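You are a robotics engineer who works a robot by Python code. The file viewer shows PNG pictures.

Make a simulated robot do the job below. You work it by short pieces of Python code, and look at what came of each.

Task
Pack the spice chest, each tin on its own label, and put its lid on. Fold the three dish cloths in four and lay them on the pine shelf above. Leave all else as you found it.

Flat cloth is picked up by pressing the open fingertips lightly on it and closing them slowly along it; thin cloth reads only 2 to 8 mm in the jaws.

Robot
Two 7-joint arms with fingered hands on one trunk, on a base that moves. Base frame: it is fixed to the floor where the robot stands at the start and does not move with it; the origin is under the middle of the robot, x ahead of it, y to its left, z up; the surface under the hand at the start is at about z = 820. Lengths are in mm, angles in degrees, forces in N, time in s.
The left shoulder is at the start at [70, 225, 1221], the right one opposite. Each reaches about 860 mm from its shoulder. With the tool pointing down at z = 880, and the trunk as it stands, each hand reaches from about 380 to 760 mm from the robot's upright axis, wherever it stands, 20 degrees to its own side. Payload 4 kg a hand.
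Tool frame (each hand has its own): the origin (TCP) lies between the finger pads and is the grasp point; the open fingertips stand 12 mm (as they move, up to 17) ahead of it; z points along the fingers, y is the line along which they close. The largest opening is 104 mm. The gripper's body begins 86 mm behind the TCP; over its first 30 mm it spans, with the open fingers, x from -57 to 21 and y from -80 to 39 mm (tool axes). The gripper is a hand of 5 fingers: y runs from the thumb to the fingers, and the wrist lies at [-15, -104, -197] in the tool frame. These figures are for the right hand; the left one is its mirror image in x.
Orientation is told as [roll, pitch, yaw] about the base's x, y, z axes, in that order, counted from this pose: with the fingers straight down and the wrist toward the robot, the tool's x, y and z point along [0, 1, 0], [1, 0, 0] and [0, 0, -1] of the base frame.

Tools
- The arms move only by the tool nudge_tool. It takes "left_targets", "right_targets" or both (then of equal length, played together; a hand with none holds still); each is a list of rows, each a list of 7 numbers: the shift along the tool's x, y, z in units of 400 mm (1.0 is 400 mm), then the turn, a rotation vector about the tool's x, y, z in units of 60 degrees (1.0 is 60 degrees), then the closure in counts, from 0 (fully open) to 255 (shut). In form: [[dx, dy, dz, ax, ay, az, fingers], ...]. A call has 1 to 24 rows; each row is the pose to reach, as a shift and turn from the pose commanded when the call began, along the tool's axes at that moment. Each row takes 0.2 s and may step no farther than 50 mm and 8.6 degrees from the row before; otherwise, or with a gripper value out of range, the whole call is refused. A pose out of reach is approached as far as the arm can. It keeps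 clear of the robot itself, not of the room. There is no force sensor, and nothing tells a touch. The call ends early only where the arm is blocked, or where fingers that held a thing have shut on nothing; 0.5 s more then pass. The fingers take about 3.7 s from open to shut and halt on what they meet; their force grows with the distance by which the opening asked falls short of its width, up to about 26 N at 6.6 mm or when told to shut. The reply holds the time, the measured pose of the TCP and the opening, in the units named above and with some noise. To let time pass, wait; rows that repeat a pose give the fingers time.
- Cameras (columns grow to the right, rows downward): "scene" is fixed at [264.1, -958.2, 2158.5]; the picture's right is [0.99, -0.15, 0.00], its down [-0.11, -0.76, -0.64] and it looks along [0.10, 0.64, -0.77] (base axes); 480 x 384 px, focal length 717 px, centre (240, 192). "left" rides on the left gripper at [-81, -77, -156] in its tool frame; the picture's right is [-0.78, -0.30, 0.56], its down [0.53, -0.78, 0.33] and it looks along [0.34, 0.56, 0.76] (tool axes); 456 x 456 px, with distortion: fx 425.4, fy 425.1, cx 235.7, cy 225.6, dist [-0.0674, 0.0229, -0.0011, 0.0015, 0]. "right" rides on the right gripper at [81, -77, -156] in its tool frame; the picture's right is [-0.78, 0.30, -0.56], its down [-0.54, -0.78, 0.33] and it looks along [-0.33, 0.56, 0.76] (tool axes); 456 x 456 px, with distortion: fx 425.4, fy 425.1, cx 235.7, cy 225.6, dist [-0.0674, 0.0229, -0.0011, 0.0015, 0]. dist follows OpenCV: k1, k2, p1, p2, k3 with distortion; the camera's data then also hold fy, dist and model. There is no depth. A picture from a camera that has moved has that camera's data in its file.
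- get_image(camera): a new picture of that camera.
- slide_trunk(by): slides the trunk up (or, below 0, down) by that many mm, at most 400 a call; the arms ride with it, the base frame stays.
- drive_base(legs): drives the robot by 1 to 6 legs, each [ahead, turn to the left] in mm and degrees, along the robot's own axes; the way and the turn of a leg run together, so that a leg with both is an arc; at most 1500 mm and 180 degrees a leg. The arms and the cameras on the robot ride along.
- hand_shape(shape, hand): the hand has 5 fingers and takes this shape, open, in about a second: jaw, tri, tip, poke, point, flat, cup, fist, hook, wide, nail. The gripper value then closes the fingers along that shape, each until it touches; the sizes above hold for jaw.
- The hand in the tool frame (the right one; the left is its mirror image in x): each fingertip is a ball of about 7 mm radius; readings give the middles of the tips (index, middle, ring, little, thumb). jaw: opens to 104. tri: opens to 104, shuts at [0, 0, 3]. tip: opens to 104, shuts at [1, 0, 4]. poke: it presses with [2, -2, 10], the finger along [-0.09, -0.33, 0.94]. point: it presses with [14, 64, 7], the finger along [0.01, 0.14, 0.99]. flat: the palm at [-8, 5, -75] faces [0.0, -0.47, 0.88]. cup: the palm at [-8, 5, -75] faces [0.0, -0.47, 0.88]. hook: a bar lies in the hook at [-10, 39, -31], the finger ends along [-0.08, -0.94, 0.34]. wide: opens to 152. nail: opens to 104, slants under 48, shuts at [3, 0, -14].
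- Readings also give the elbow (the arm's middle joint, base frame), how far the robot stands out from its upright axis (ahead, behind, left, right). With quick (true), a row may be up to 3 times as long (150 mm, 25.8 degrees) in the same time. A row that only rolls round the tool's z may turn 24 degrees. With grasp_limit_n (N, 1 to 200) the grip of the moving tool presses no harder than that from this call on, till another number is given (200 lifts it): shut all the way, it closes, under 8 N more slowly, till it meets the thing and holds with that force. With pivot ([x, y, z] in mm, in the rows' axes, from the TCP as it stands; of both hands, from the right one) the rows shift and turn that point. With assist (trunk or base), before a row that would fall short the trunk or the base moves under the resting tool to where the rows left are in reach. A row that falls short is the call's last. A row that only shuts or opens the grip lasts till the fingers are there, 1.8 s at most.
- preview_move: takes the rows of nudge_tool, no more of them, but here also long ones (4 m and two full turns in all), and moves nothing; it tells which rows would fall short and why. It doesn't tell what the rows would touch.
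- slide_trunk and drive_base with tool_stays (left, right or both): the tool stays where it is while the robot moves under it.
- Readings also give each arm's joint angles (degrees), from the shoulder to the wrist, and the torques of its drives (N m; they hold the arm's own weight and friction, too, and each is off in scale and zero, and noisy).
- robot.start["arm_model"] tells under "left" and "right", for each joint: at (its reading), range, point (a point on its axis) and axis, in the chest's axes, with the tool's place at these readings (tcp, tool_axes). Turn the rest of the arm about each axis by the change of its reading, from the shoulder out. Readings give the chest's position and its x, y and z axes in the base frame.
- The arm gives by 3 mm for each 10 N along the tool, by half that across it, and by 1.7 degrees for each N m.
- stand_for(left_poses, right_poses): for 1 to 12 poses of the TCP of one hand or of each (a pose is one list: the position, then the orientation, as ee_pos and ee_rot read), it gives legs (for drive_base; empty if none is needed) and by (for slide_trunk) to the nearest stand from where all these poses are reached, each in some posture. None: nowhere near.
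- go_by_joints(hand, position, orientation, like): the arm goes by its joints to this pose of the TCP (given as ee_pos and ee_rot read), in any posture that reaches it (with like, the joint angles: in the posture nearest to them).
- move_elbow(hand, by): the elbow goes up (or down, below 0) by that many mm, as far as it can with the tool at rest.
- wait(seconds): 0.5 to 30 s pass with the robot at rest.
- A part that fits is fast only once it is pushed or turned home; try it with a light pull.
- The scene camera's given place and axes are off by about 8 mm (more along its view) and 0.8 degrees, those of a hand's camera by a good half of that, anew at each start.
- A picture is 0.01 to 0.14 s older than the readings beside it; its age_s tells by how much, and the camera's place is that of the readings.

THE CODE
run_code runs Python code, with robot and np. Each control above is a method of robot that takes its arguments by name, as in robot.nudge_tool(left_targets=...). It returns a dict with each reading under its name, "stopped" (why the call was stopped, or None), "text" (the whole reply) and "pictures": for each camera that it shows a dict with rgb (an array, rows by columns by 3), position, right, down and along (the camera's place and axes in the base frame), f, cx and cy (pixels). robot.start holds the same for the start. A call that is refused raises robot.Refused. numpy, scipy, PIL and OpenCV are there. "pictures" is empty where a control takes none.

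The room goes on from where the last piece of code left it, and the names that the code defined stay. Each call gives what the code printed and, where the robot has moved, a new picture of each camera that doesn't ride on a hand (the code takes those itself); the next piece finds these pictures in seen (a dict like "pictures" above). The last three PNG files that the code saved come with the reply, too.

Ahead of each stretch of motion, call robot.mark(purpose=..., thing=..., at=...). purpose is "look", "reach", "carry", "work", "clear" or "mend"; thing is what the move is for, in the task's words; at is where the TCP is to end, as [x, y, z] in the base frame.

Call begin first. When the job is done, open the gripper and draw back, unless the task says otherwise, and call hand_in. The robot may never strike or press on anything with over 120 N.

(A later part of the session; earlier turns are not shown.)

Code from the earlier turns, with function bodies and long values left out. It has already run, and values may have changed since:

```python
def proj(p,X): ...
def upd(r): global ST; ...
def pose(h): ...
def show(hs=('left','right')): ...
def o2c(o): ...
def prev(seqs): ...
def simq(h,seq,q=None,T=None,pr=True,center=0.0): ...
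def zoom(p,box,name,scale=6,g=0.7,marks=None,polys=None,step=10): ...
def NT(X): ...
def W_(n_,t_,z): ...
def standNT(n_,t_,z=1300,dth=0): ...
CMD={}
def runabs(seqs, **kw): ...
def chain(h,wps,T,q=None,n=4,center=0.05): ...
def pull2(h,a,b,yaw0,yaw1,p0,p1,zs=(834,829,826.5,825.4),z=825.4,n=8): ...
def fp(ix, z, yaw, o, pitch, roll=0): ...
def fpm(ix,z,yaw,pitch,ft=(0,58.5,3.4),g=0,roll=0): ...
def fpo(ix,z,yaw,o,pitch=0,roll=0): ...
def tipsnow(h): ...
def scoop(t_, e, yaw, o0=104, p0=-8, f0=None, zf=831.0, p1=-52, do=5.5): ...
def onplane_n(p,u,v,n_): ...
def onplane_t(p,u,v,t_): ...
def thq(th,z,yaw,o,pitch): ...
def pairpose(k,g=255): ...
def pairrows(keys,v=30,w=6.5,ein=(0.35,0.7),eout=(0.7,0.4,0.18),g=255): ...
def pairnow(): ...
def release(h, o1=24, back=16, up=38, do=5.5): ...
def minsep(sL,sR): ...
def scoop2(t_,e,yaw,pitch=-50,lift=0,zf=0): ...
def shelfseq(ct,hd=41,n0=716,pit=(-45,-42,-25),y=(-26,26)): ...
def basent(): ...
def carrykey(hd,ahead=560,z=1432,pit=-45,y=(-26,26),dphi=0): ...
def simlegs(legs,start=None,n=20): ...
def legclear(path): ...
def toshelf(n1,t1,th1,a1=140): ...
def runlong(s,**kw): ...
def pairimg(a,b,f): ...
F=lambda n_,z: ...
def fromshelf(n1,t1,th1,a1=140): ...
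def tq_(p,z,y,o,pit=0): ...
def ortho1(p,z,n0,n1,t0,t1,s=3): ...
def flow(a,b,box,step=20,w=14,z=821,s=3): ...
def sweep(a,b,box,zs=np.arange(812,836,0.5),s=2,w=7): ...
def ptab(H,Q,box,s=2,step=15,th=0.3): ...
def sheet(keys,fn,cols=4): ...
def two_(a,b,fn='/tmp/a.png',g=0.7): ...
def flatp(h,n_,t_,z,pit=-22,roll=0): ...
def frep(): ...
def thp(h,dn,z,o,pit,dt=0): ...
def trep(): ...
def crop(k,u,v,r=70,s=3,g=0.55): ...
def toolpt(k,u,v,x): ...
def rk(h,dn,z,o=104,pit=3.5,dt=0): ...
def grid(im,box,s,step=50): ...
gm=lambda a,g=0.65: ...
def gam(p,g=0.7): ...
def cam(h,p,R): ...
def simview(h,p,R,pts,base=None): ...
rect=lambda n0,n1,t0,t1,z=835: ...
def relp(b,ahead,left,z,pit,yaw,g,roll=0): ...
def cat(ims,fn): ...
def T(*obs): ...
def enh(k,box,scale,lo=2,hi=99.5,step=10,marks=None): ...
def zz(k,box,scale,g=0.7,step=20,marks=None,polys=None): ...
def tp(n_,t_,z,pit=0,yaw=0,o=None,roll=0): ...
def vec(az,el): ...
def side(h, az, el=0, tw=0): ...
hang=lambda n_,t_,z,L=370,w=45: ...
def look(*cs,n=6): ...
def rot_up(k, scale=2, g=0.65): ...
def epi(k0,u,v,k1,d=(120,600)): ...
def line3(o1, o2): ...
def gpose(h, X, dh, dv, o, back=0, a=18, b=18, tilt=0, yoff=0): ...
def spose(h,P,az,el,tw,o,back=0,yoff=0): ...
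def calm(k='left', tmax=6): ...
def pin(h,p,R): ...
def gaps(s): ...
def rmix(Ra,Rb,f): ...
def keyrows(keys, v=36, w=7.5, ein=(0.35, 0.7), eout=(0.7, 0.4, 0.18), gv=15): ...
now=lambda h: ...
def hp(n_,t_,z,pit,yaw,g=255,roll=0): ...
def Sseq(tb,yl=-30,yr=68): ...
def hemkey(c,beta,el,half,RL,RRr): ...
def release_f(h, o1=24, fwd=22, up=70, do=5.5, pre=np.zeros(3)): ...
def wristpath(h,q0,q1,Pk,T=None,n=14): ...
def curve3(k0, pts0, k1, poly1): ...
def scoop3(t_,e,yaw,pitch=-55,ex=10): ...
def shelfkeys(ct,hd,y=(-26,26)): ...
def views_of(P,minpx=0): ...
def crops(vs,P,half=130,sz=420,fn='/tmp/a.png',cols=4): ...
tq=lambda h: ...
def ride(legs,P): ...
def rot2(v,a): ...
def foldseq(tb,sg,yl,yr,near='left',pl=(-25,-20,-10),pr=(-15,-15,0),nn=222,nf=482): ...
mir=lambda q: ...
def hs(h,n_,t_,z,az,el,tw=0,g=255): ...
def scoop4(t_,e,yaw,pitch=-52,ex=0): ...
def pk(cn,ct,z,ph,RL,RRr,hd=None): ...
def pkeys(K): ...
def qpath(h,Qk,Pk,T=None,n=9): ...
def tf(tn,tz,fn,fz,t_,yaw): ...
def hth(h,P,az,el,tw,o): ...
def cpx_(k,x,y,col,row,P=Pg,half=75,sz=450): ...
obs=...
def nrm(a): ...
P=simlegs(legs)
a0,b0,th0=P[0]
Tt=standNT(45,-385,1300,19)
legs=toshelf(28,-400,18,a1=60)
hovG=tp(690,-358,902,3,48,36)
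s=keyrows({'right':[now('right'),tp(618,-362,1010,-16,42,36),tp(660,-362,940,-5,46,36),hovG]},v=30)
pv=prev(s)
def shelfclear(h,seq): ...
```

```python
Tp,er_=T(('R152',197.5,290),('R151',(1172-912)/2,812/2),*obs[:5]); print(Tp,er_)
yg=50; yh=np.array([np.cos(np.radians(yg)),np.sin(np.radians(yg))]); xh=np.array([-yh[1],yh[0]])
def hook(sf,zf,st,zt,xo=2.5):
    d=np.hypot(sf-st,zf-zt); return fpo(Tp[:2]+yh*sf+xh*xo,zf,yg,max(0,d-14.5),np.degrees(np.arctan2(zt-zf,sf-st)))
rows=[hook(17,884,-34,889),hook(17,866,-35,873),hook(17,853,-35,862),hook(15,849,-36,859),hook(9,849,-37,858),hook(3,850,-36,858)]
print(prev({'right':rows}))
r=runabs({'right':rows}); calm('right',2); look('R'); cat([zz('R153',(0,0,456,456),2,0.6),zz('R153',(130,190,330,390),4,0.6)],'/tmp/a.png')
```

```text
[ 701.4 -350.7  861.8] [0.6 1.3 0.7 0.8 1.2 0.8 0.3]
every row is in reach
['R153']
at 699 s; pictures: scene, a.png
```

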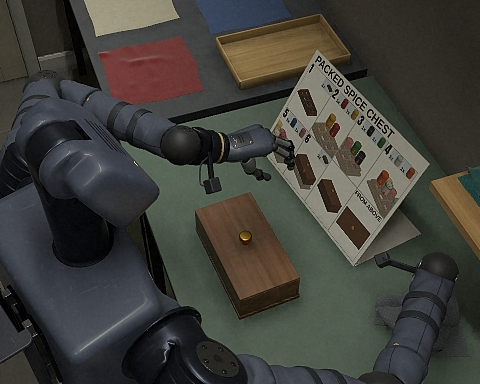

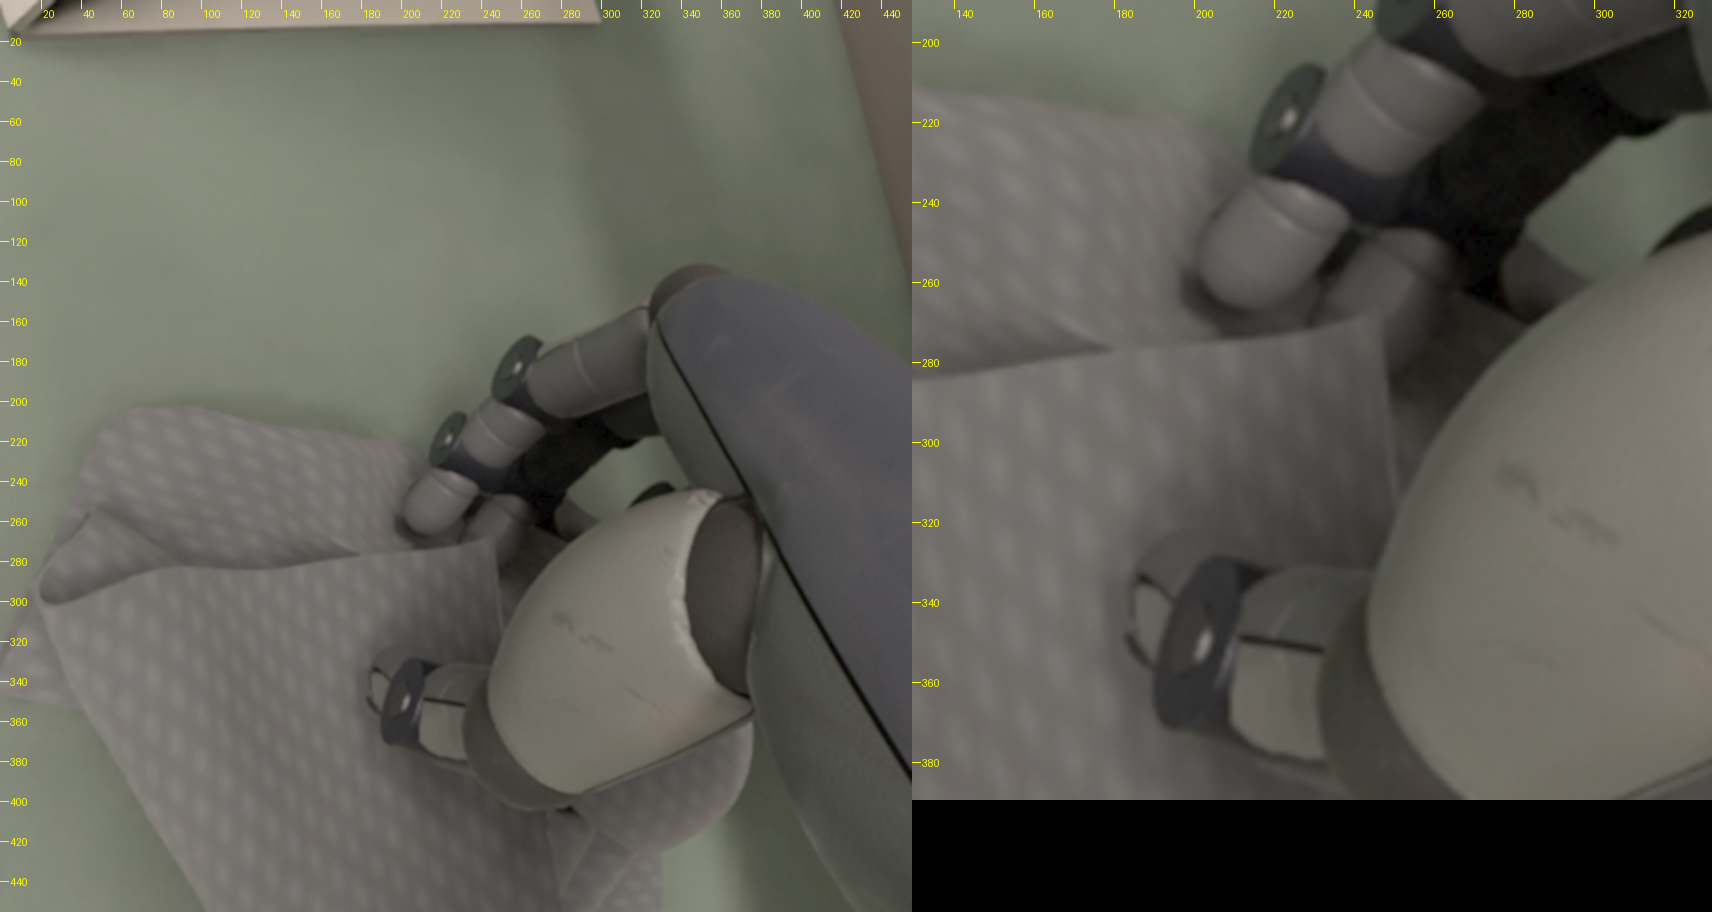

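```python
rows=[hook(-3,851,-36,857,1.5),hook(-8,853,-35,857,1),hook(-12,855.5,-34,857.5,1),hook(-15,858,-33,858.5,1),hook(-17.5,859,-32,859,1)]
rows+=[rows[-1]]*2
r=runabs({'right':rows},grasp_limit_n=14); calm('right',3); show(['right']); look('R'); cat([zz('R154',(0,0,456,456),2,0.6),zz('R154',(130,190,330,390),4,0.6)],'/tmp/a.png')
```

```text
right [742.5, -232.9, 862.5] [0.2, 0.0, 60.9] open 0.0 q [44, 31, -53, 70, 54, -48, -4] elb [529.0, -585.0, 1099.0]
base [96.9, -392.5, 29.4] chest [97.5, -392.7, 1301.3] t 701.0
['R154']
at 701 s; pictures: scene, a.png
```

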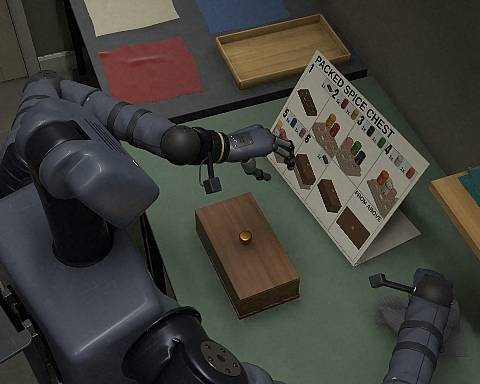

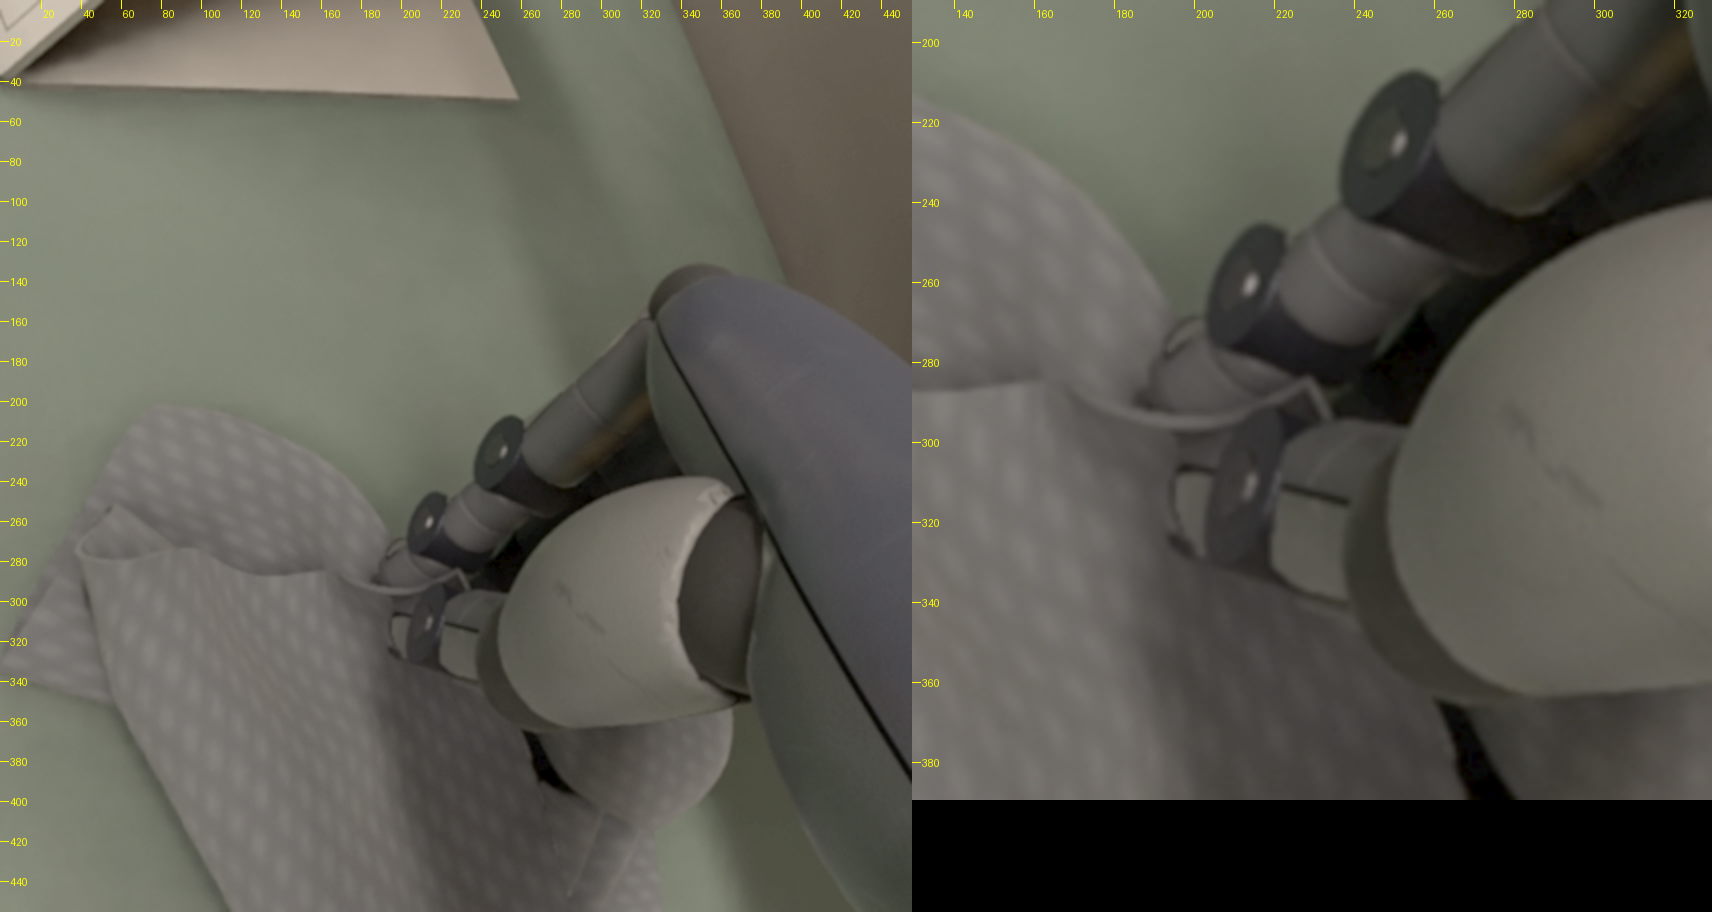

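```python
KR=[(*CMD['right'],255),hp(655,-390,915,-6,45),hp(610,-415,1030,-20,35),hp(595,-415,1180,-36,22),hp(600,-400,1330,-45,12)]
s=keyrows({'right':KR},v=34); pv=prev(s); print(len(s['right']),pv,shelfclear('right',s['right']))
legs=[[-248,0]]; print(simlegs(legs)[-1])
if pv.startswith('every'):
    robot.mark(purpose='carry',thing='grey dish cloth',at=W_(450,-410,1330).tolist())
    r=runabs(s)
    if not r['stopped']: r=upd(robot.drive_base(legs=legs))
    CMD.clear(); show(); print(np.round(basent(),1),NT(pin('right',*pose('right'))).round(),NT(pose('left')[0]).round())
    look('L','R','S'); two_('L154','R155',g=0.6)
```

```text
18 every row is in reach [110, 113, 125, 145, 169, 194, 215, 236, 256, 276, 294, 310, 326, 342, 359, 370, 377, 380]
[-213.72950536 -482.66559295   18.56208955]
left [263.3, -137.8, 1089.9] [0.0, -29.8, 9.9] open 34.7 q [55, 60, -71, 133, 10, -55, 69] elb [-174.0, 30.0, 1202.0]
right [446.7, -400.6, 1333.3] [-0.2, -44.8, 23.2] open 0.0 q [62, 32, -34, 134, 8, -103, 46] elb [360.0, -691.0, 1180.0]
base [-120.7, -513.8, 29.7] chest [-118.4, -514.8, 1301.3] t 708.0
[-215.2 -481.9   18.9] [[ 365. -477. 1329.]] [[ 233. -185. 1090.]]
['L154', 'R155', 'S86']
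at 712 s; pictures: scene, a.png
```

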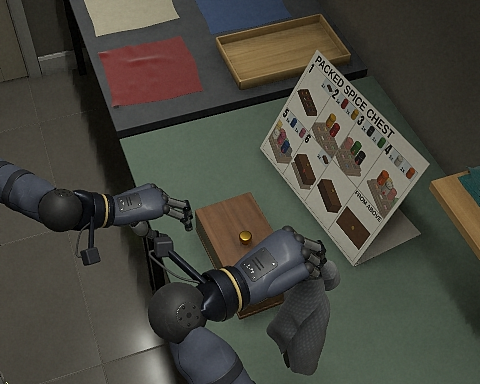

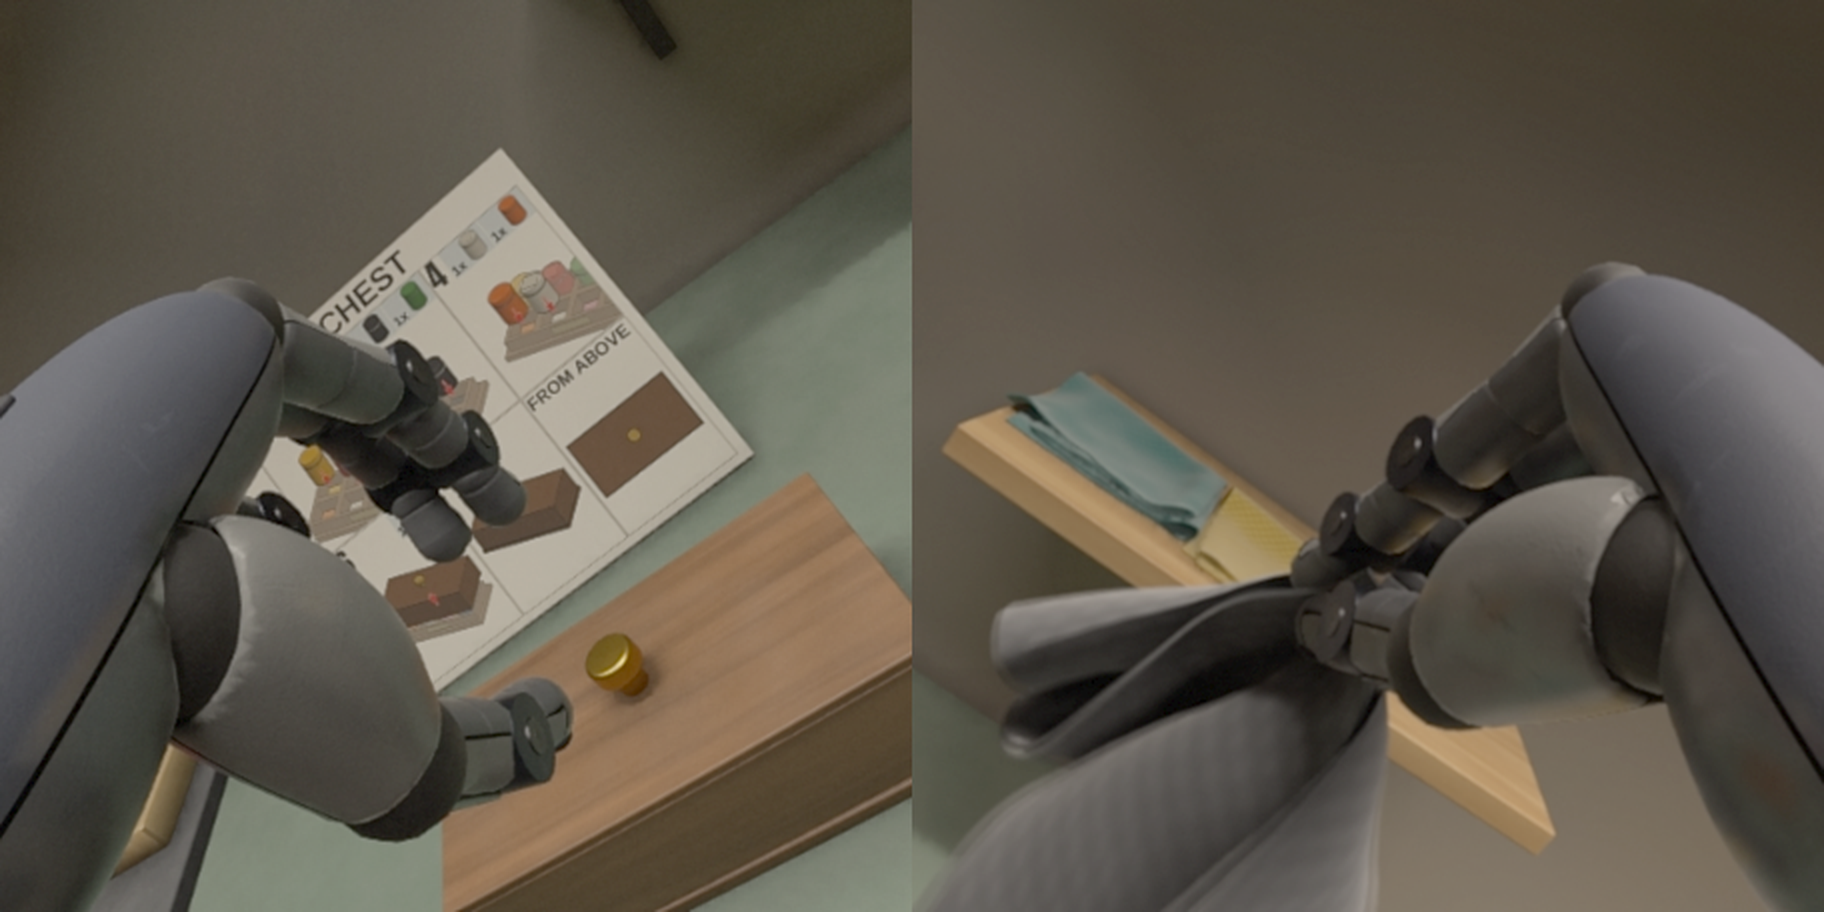

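```python
cat([zz('S86',(250,230,360,384),6,0.55,10)],'/tmp/b.png')
g=o2c(32)
KR=[now('right'),hp(405,-462,1315,-45,14),hp(445,-450,1295,-45,16)]
KL=[now('left'),(*hs('left',255,-245,1100,-22,-42,40)[:2],g),(*hs('left',275,-300,1100,-35,-25,5)[:2],g)]
s=keyrows({'left':KL,'right':KR},v=26); pv=prev(s); print(len(s['left']),min(minsep(s['left'],s['right'])),pv)
for h in s: print([q.round().astype(int).tolist() for q,W,ep,er in simq(h,s[h],pr=False)][::3])
cat([simview('left',*KL[-1][:2],[((255,0,0),[W_(445,-450,1295),W_(445,-450,1100)]),((255,255,0),[W_(445,-450,1100),W_(445,-450,980)])])],'/tmp/a.png')
```

```text
13 154 every row is in reach
[[54, 59, -70, 134, 8, -56, 72], [45, 53, -66, 134, -4, -63, 90], [37, 43, -62, 133, -14, -69, 107], [32, 35, -58, 130, -15, -70, 122], [30, 32, -56, 129, -13, -69, 127]]
[[61, 32, -34, 134, 8, -103, 46], [60, 32, -34, 131, 7, -98, 46], [59, 33, -35, 126, 7, -91, 46], [57, 33, -35, 122, 7, -85, 45], [57, 33, -35, 120, 7, -82, 45]]
at 713 s; pictures: scene, b.png, a.png
```

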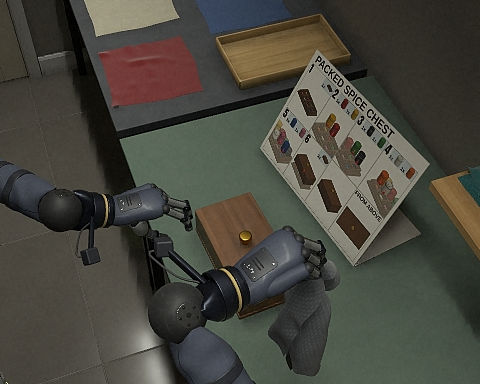

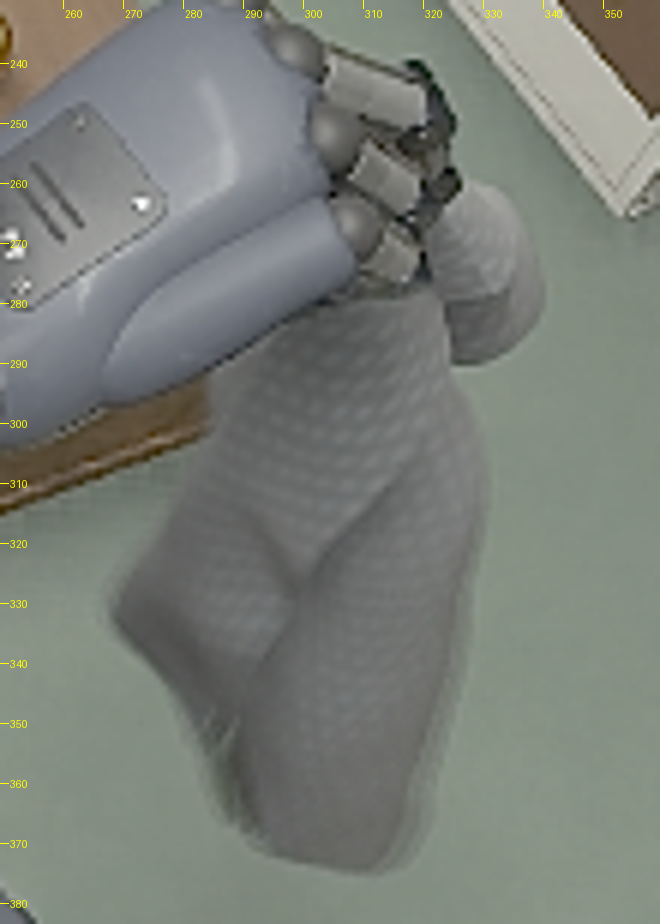

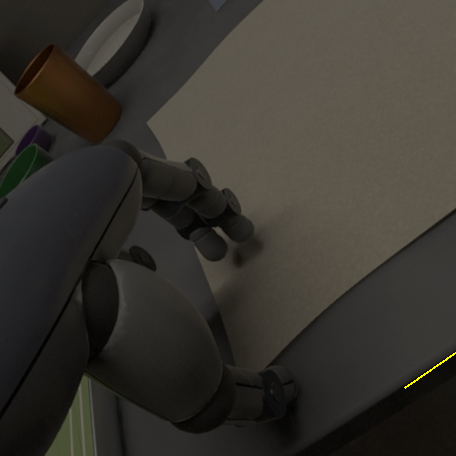

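```python
KL=[now('left'),(*hs('left',265,-235,1105,-34,-38,40)[:2],g),(*hs('left',320,-290,1120,-66,-12,8)[:2],g)]
s=keyrows({'left':KL,'right':KR},v=26); pv=prev(s); print(len(s['left']),min(minsep(s['left'],s['right'])),pv)
print([q.round().astype(int).tolist() for q,W,ep,er in simq('left',s['left'],pr=False)][::3])
print(proj(cam('left',*KL[-1][:2]),np.array([W_(445,-450,z) for z in (1295,1200,1100,1000)])).round())
if pv.startswith('every'):
    robot.mark(purpose='reach',thing='grey dish cloth',at=W_(420,-430,1080).tolist())
    r=runabs(s); show(); calm('left',8); look('L','R','S'); two_('L155','R156',g=0.6); cat([zz('S87',(280,200,420,384),5,0.55,10)],'/tmp/b.png')
```

```text
14 198 every row is in reach
[[53, 60, -70, 133, 8, -55, 72], [44, 57, -64, 132, -4, -50, 92], [37, 51, -58, 127, -7, -42, 109], [38, 47, -56, 117, 3, -25, 117], [45, 45, -63, 107, 14, -10, 120]]
[[571. 105.]
 [462. 204.]
 [369. 287.]
 [294. 353.]]
left [367.4, -221.1, 1121.7] [-77.9, -7.9, 33.1] open 32.5 q [46, 45, -63, 107, 18, -9, 118] elb [-119.0, -4.0, 1135.0]
right [519.8, -359.3, 1299.7] [0.1, -45.0, 26.7] open 0.0 q [56, 32, -35, 120, 7, -82, 44] elb [350.0, -699.0, 1157.0]
base [-120.7, -513.8, 29.7] chest [-118.8, -515.0, 1301.1] t 716.5
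['L155', 'R156', 'S87']
at 717 s; pictures: scene, a.png, b.png
```

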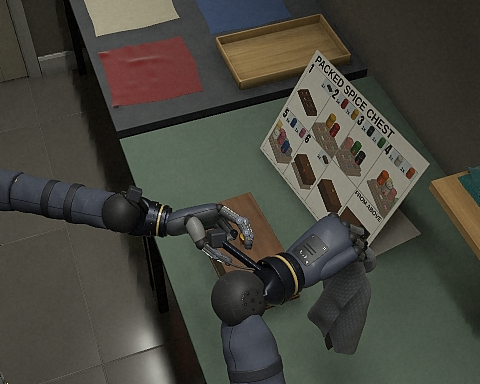

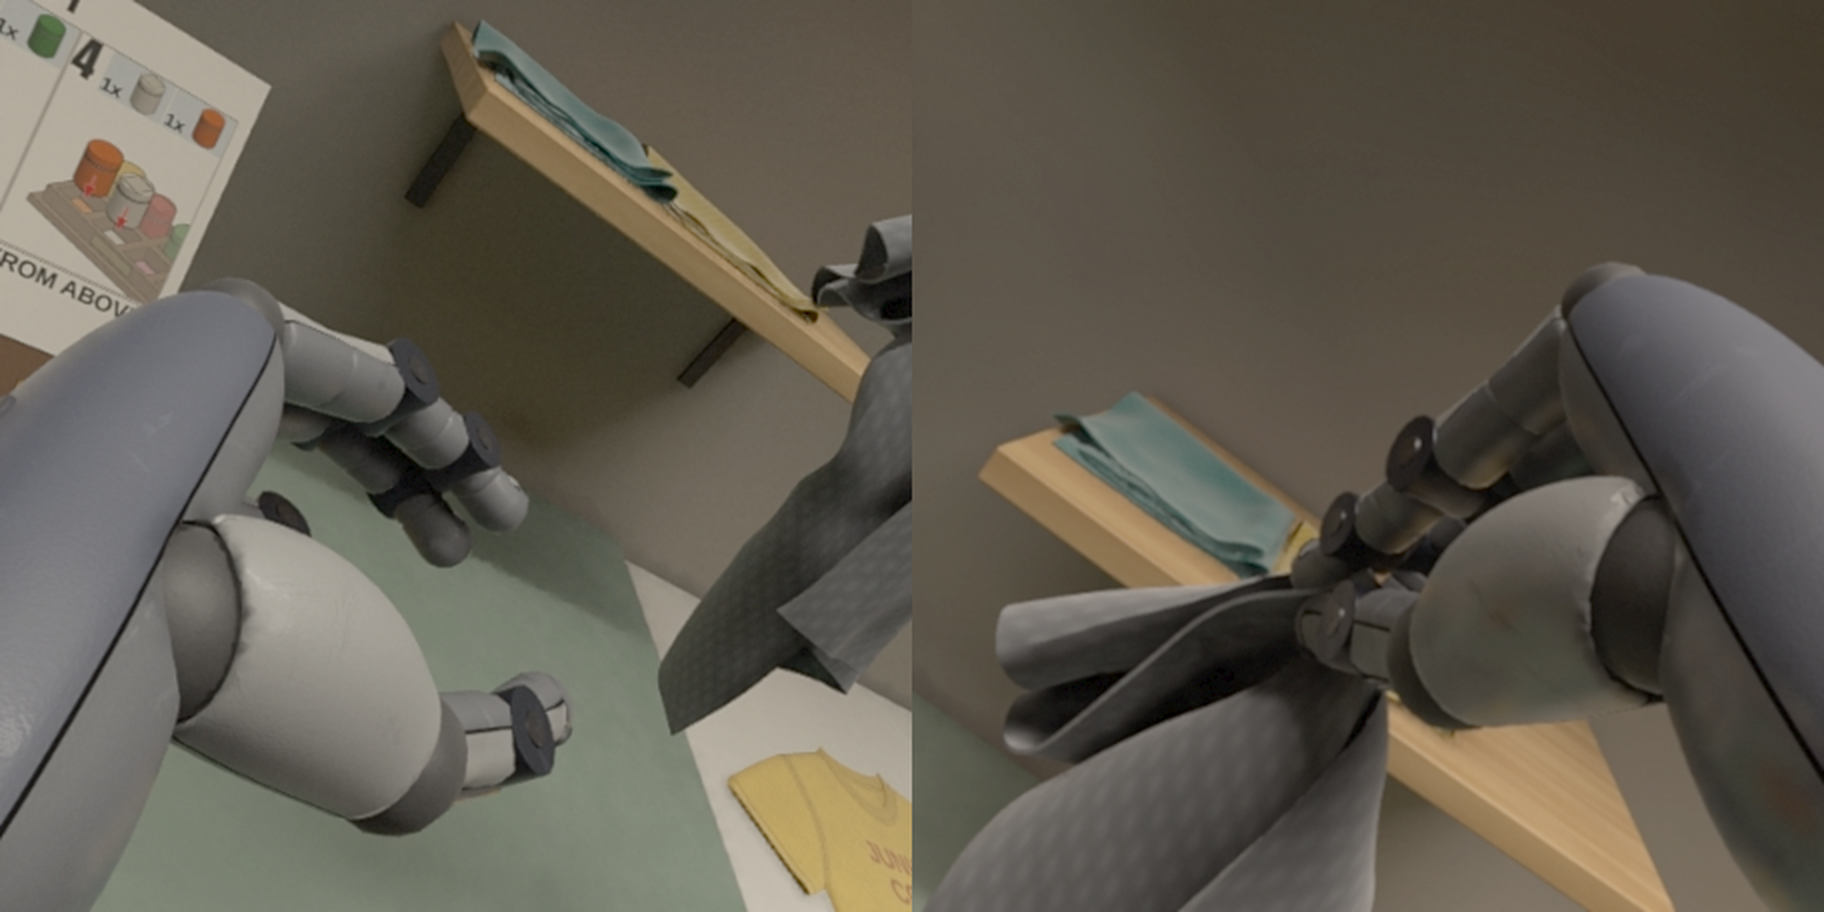

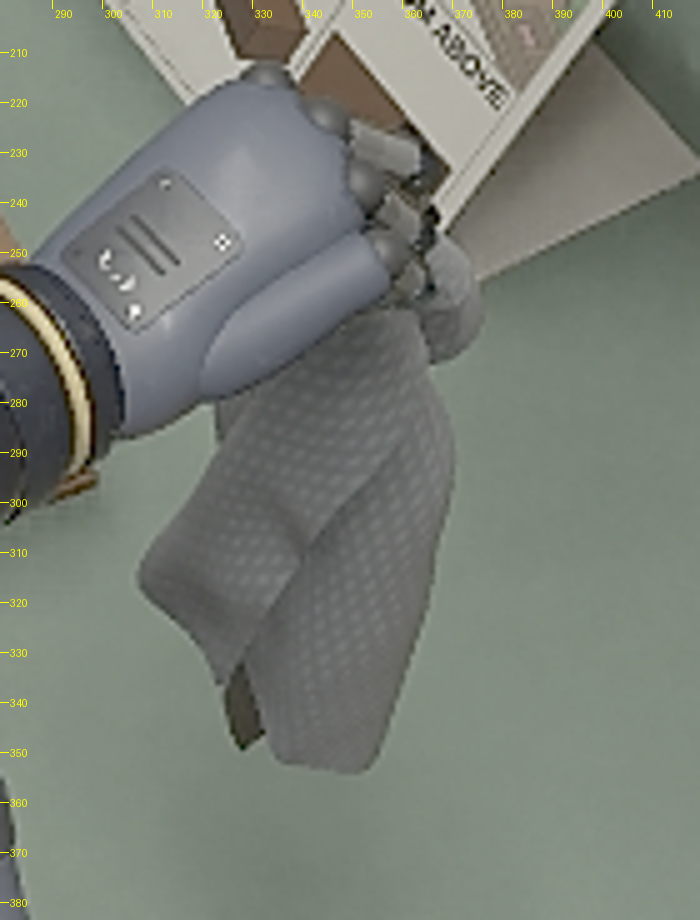

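```python
import inspect
import dis
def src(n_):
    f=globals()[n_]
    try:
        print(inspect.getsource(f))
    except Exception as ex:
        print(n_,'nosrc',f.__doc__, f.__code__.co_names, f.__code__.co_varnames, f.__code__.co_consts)
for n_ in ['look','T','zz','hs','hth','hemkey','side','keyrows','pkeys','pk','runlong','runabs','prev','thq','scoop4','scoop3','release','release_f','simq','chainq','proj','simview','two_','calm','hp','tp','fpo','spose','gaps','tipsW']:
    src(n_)
```

```text
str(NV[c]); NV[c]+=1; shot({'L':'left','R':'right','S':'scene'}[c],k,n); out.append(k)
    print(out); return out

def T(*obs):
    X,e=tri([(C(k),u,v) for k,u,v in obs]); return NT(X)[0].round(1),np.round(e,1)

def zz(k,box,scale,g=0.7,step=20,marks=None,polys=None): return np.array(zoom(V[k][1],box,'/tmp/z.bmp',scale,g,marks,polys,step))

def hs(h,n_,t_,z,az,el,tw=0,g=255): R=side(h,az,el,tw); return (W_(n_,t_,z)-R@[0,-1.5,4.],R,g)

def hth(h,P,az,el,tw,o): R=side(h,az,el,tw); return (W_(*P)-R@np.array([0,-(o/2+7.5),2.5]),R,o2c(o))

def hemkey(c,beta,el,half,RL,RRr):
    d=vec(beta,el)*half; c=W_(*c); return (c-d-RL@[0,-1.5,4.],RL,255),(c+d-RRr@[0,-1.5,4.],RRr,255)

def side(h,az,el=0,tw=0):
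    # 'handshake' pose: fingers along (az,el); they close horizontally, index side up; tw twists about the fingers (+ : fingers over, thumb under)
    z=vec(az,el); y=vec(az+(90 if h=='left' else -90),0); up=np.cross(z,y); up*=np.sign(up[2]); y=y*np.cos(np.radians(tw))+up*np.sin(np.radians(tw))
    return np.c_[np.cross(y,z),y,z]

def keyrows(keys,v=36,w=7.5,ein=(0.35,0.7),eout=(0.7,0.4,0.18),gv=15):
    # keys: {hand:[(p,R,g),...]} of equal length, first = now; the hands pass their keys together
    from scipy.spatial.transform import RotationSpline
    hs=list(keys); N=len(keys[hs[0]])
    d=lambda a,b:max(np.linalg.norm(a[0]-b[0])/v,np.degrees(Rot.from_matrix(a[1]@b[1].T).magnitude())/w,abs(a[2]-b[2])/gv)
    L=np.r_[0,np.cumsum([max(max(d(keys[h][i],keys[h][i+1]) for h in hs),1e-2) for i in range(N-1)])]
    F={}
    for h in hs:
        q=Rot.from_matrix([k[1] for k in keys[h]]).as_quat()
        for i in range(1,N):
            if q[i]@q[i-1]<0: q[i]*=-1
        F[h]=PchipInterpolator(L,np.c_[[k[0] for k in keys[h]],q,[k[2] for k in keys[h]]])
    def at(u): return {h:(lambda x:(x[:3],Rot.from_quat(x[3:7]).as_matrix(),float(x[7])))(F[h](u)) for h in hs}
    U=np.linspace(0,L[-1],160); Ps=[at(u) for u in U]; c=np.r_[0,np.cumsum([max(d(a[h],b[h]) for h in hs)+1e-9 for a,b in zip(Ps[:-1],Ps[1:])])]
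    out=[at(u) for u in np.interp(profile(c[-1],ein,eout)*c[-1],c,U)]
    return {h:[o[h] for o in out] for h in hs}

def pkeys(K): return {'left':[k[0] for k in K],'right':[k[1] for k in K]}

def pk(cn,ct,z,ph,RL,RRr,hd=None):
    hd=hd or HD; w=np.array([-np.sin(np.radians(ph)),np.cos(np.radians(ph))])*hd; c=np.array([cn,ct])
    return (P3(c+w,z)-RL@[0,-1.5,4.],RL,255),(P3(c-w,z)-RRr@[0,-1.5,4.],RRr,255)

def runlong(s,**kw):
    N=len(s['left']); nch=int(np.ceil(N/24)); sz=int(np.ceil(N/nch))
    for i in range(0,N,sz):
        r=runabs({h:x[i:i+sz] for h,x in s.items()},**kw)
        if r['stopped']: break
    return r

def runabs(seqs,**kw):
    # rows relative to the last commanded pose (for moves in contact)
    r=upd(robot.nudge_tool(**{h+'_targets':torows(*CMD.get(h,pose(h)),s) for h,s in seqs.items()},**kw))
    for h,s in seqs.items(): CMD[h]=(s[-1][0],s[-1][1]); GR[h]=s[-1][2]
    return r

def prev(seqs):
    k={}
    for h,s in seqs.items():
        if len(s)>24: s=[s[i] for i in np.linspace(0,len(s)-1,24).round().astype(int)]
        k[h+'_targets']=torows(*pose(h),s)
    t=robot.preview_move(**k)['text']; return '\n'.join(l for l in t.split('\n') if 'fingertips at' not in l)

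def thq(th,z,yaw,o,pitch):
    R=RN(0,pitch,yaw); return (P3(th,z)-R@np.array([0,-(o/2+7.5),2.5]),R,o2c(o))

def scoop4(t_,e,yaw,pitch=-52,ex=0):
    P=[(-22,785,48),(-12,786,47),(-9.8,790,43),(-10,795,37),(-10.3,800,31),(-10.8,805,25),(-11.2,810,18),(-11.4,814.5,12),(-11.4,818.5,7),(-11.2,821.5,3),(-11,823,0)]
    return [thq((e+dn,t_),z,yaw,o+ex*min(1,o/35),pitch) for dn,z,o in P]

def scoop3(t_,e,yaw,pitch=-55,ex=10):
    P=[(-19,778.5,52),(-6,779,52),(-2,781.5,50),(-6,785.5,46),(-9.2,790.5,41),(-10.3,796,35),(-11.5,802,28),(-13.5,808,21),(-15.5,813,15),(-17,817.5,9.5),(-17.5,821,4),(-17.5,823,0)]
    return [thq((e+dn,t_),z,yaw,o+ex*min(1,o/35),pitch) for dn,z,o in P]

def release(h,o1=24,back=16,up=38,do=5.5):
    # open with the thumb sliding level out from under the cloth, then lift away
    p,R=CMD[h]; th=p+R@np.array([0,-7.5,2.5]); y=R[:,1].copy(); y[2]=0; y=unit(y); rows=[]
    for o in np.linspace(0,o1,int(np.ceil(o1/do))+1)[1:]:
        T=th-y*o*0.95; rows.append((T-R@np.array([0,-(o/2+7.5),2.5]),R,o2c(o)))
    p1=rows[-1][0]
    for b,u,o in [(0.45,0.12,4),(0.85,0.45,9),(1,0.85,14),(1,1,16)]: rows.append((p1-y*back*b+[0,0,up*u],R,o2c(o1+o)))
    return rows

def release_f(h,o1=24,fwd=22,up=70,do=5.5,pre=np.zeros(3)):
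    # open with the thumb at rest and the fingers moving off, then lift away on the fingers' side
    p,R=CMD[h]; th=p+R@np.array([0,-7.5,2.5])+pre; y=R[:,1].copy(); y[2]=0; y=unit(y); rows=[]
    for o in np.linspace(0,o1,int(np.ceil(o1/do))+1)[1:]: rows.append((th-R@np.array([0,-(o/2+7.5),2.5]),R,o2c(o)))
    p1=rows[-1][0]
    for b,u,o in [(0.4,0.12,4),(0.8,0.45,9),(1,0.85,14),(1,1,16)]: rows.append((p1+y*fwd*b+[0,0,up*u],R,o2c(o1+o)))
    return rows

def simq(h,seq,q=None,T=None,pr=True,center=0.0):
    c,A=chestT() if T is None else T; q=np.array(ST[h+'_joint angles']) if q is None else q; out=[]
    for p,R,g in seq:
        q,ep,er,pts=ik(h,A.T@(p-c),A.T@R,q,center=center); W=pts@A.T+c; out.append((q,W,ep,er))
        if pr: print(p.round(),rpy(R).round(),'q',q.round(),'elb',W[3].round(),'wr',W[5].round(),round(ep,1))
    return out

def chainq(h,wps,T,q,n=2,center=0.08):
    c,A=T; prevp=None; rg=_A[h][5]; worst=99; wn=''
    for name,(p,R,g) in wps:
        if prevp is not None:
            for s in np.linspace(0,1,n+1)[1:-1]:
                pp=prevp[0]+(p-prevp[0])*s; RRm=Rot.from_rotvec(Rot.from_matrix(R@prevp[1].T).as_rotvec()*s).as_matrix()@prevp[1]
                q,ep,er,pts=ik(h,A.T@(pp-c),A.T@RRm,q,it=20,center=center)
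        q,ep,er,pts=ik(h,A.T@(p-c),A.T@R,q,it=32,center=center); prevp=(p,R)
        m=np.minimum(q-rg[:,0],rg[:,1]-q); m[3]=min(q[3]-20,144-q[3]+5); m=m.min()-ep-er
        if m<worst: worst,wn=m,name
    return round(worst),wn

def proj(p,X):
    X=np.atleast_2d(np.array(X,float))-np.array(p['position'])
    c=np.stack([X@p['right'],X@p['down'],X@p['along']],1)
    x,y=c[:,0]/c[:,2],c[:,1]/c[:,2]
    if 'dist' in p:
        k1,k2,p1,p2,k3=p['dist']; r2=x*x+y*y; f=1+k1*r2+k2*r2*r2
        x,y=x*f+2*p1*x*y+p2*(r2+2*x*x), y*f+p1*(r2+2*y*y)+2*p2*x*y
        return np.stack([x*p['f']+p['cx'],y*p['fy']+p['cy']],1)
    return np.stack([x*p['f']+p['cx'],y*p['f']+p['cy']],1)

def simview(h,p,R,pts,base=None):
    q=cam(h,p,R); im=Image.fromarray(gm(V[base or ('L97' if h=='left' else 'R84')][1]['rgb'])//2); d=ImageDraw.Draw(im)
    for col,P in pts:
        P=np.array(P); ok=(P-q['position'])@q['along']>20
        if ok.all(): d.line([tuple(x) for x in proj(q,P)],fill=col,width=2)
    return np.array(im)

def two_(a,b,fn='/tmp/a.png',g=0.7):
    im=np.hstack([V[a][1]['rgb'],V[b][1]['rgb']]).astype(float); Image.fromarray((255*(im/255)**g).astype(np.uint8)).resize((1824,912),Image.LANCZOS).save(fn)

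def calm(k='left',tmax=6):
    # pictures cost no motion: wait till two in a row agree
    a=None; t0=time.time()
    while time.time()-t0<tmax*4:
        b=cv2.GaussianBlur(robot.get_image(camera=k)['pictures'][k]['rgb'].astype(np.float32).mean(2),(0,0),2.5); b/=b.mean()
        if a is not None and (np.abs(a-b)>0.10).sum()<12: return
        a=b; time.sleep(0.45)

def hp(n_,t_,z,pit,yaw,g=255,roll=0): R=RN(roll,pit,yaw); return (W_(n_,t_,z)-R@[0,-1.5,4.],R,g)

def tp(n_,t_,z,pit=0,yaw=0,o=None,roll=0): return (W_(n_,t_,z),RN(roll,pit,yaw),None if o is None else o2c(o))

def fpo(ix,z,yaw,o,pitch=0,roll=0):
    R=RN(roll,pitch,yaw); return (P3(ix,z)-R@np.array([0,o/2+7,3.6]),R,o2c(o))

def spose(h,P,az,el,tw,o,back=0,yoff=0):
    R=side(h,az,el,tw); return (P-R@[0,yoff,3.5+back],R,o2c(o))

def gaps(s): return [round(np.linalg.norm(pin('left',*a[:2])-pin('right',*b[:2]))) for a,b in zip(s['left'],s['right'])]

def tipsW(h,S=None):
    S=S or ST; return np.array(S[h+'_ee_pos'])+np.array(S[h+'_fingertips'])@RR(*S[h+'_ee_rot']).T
at 717 s; pictures: none, as the robot has not moved
```

```python
ks=look('L','R','S')
show()
two_(ks[0],ks[1])
cat([zz(ks[2],(240,200,420,384),5)],'/tmp/b.png')
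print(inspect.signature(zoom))
```

```text
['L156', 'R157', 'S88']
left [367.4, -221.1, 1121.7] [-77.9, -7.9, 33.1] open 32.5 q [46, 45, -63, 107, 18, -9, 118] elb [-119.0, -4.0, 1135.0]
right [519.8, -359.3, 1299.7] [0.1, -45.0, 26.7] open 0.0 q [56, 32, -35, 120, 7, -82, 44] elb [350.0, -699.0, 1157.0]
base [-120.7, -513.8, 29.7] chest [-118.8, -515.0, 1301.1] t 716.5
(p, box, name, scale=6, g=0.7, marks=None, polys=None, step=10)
at 717 s; pictures: a.png, b.png
```

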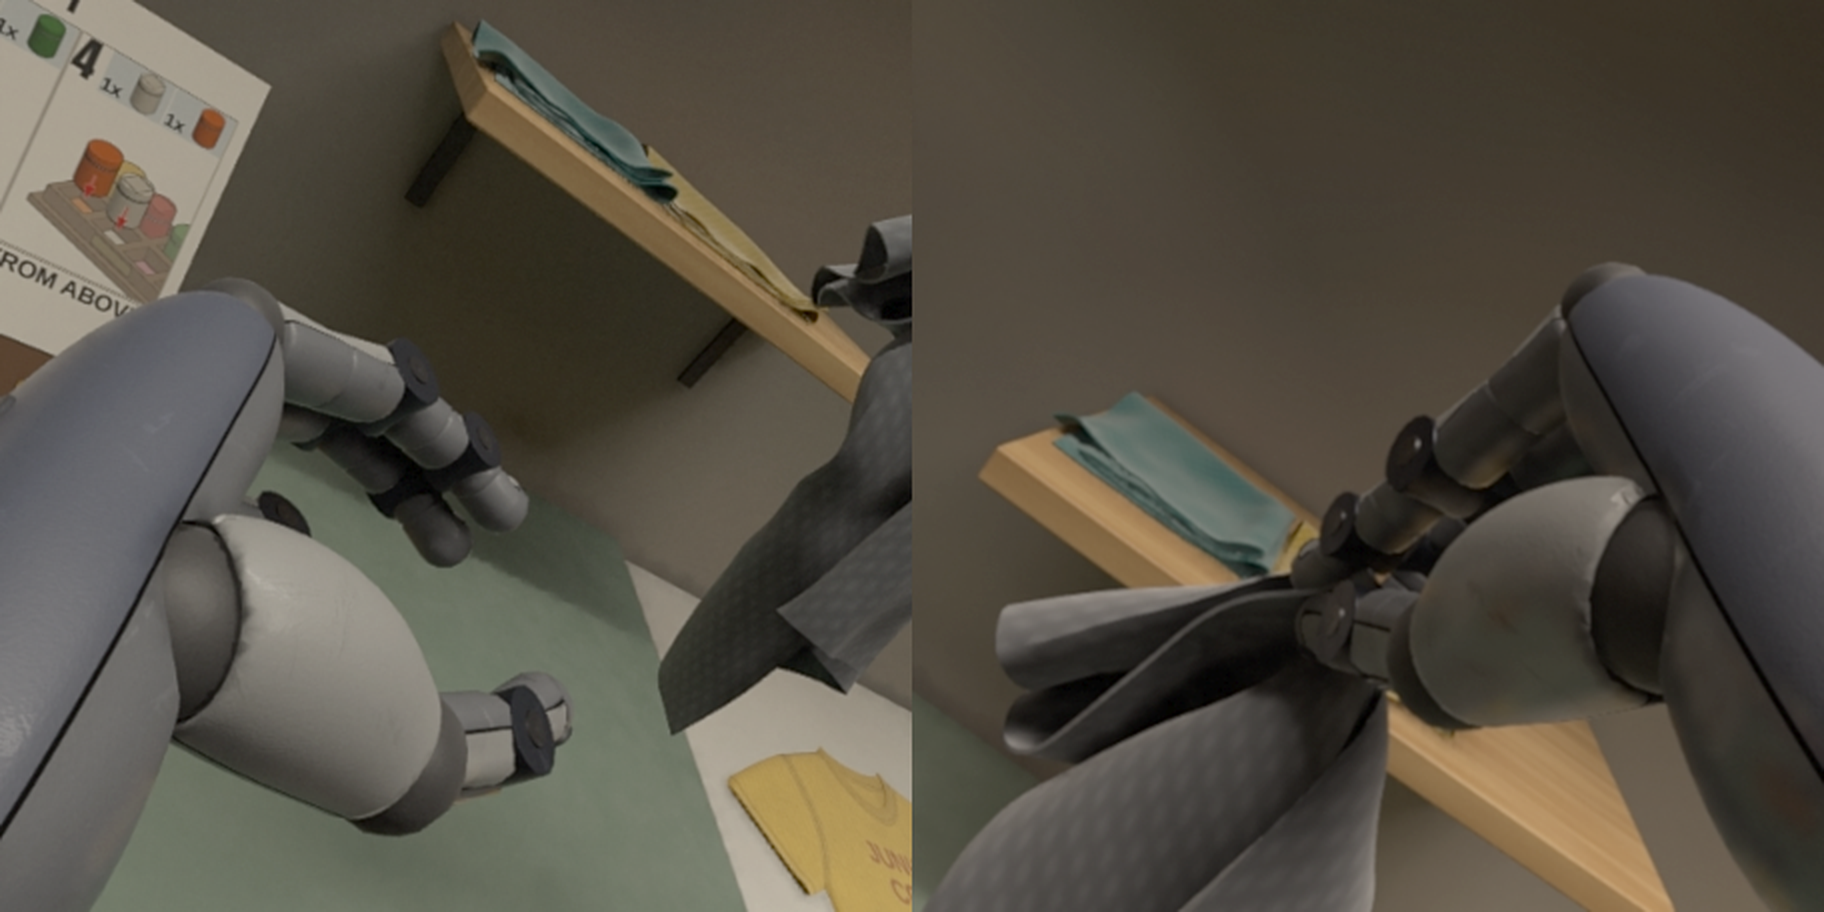

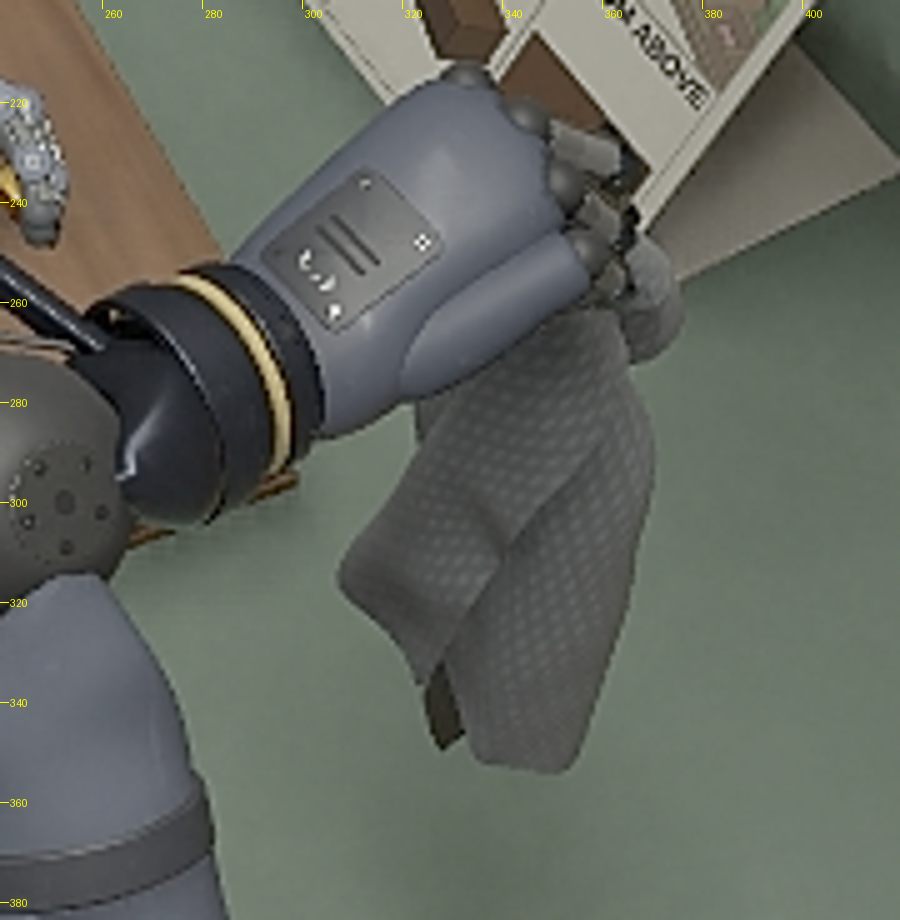

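```python
cat([zz('L156',(300,100,456,390),4,g=0.55), zz('S88',(295,240,385,365),9,g=0.6)],'/tmp/a.png')
for a in [(389,305),(423,346),(336,367),(330,335)]:
    for b in [(324,336),(328,349),(335,352),(352,354),(307,315)]:
        print(a,b,T(('L156',*a),('S88',*b)))
print(NT(pin('right',*pose('right'))))
```

```text
(389, 305) (324, 336) (array([ 417.8, -472. , 1095.1]), array([15.3, 15.3]))
(389, 305) (328, 349) (array([ 423.2, -487.4, 1086.9]), array([22.5, 22.5]))
(389, 305) (335, 352) (array([ 431.9, -495.7, 1083.5]), array([21.4, 21.4]))
(389, 305) (352, 354) (array([ 453.1, -510.6, 1078.3]), array([15.1, 15.1]))
(389, 305) (307, 315) (array([ 395.9, -438.7, 1111.3]), array([8.4, 8.4]))
(423, 346) (324, 336) (array([ 398.9, -488.1, 1102.5]), array([3.2, 3.2]))
(423, 346) (328, 349) (array([ 403.8, -504.4, 1094.2]), array([3.1, 3.1]))
(423, 346) (335, 352) (array([ 411.8, -512.9, 1091.2]), array([1.4, 1.4]))
(423, 346) (352, 354) (array([ 430.8, -528.2, 1087.1]), array([6., 6.]))
(423, 346) (307, 315) (array([ 379. , -453.2, 1118. ]), array([8., 8.]))
(336, 367) (324, 336) (array([ 416.1, -458.5, 1036.4]), array([6.5, 6.5]))
(336, 367) (328, 349) (array([ 422.3, -474.5, 1024.2]), array([0., 0.]))
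(336, 367) (335, 352) (array([ 431.3, -482.6, 1018.8]), array([1.9, 1.9]))
(336, 367) (352, 354) (array([ 452.8, -497. , 1010.1]), array([10., 10.]))
(336, 367) (307, 315) (array([ 393. , -425.2, 1060.6]), array([11.2, 11.2]))
(330, 335) (324, 336) (array([ 427. , -452.8, 1042.8]), array([7.3, 7.3]))
(330, 335) (328, 349) (array([ 433.2, -468.3, 1031.4]), array([14.5, 14.5]))
(330, 335) (335, 352) (array([ 442.7, -476.3, 1026.1]), array([13.1, 13.1]))
(330, 335) (352, 354) (array([ 465.4, -490.5, 1017.2]), array([5.9, 5.9]))
(330, 335) (307, 315) (array([ 402.9, -420.4, 1065.8]), array([1., 1.]))
[[ 444.66728119 -450.13992542 1295.81091701]]
at 717 s; pictures: a.png
```

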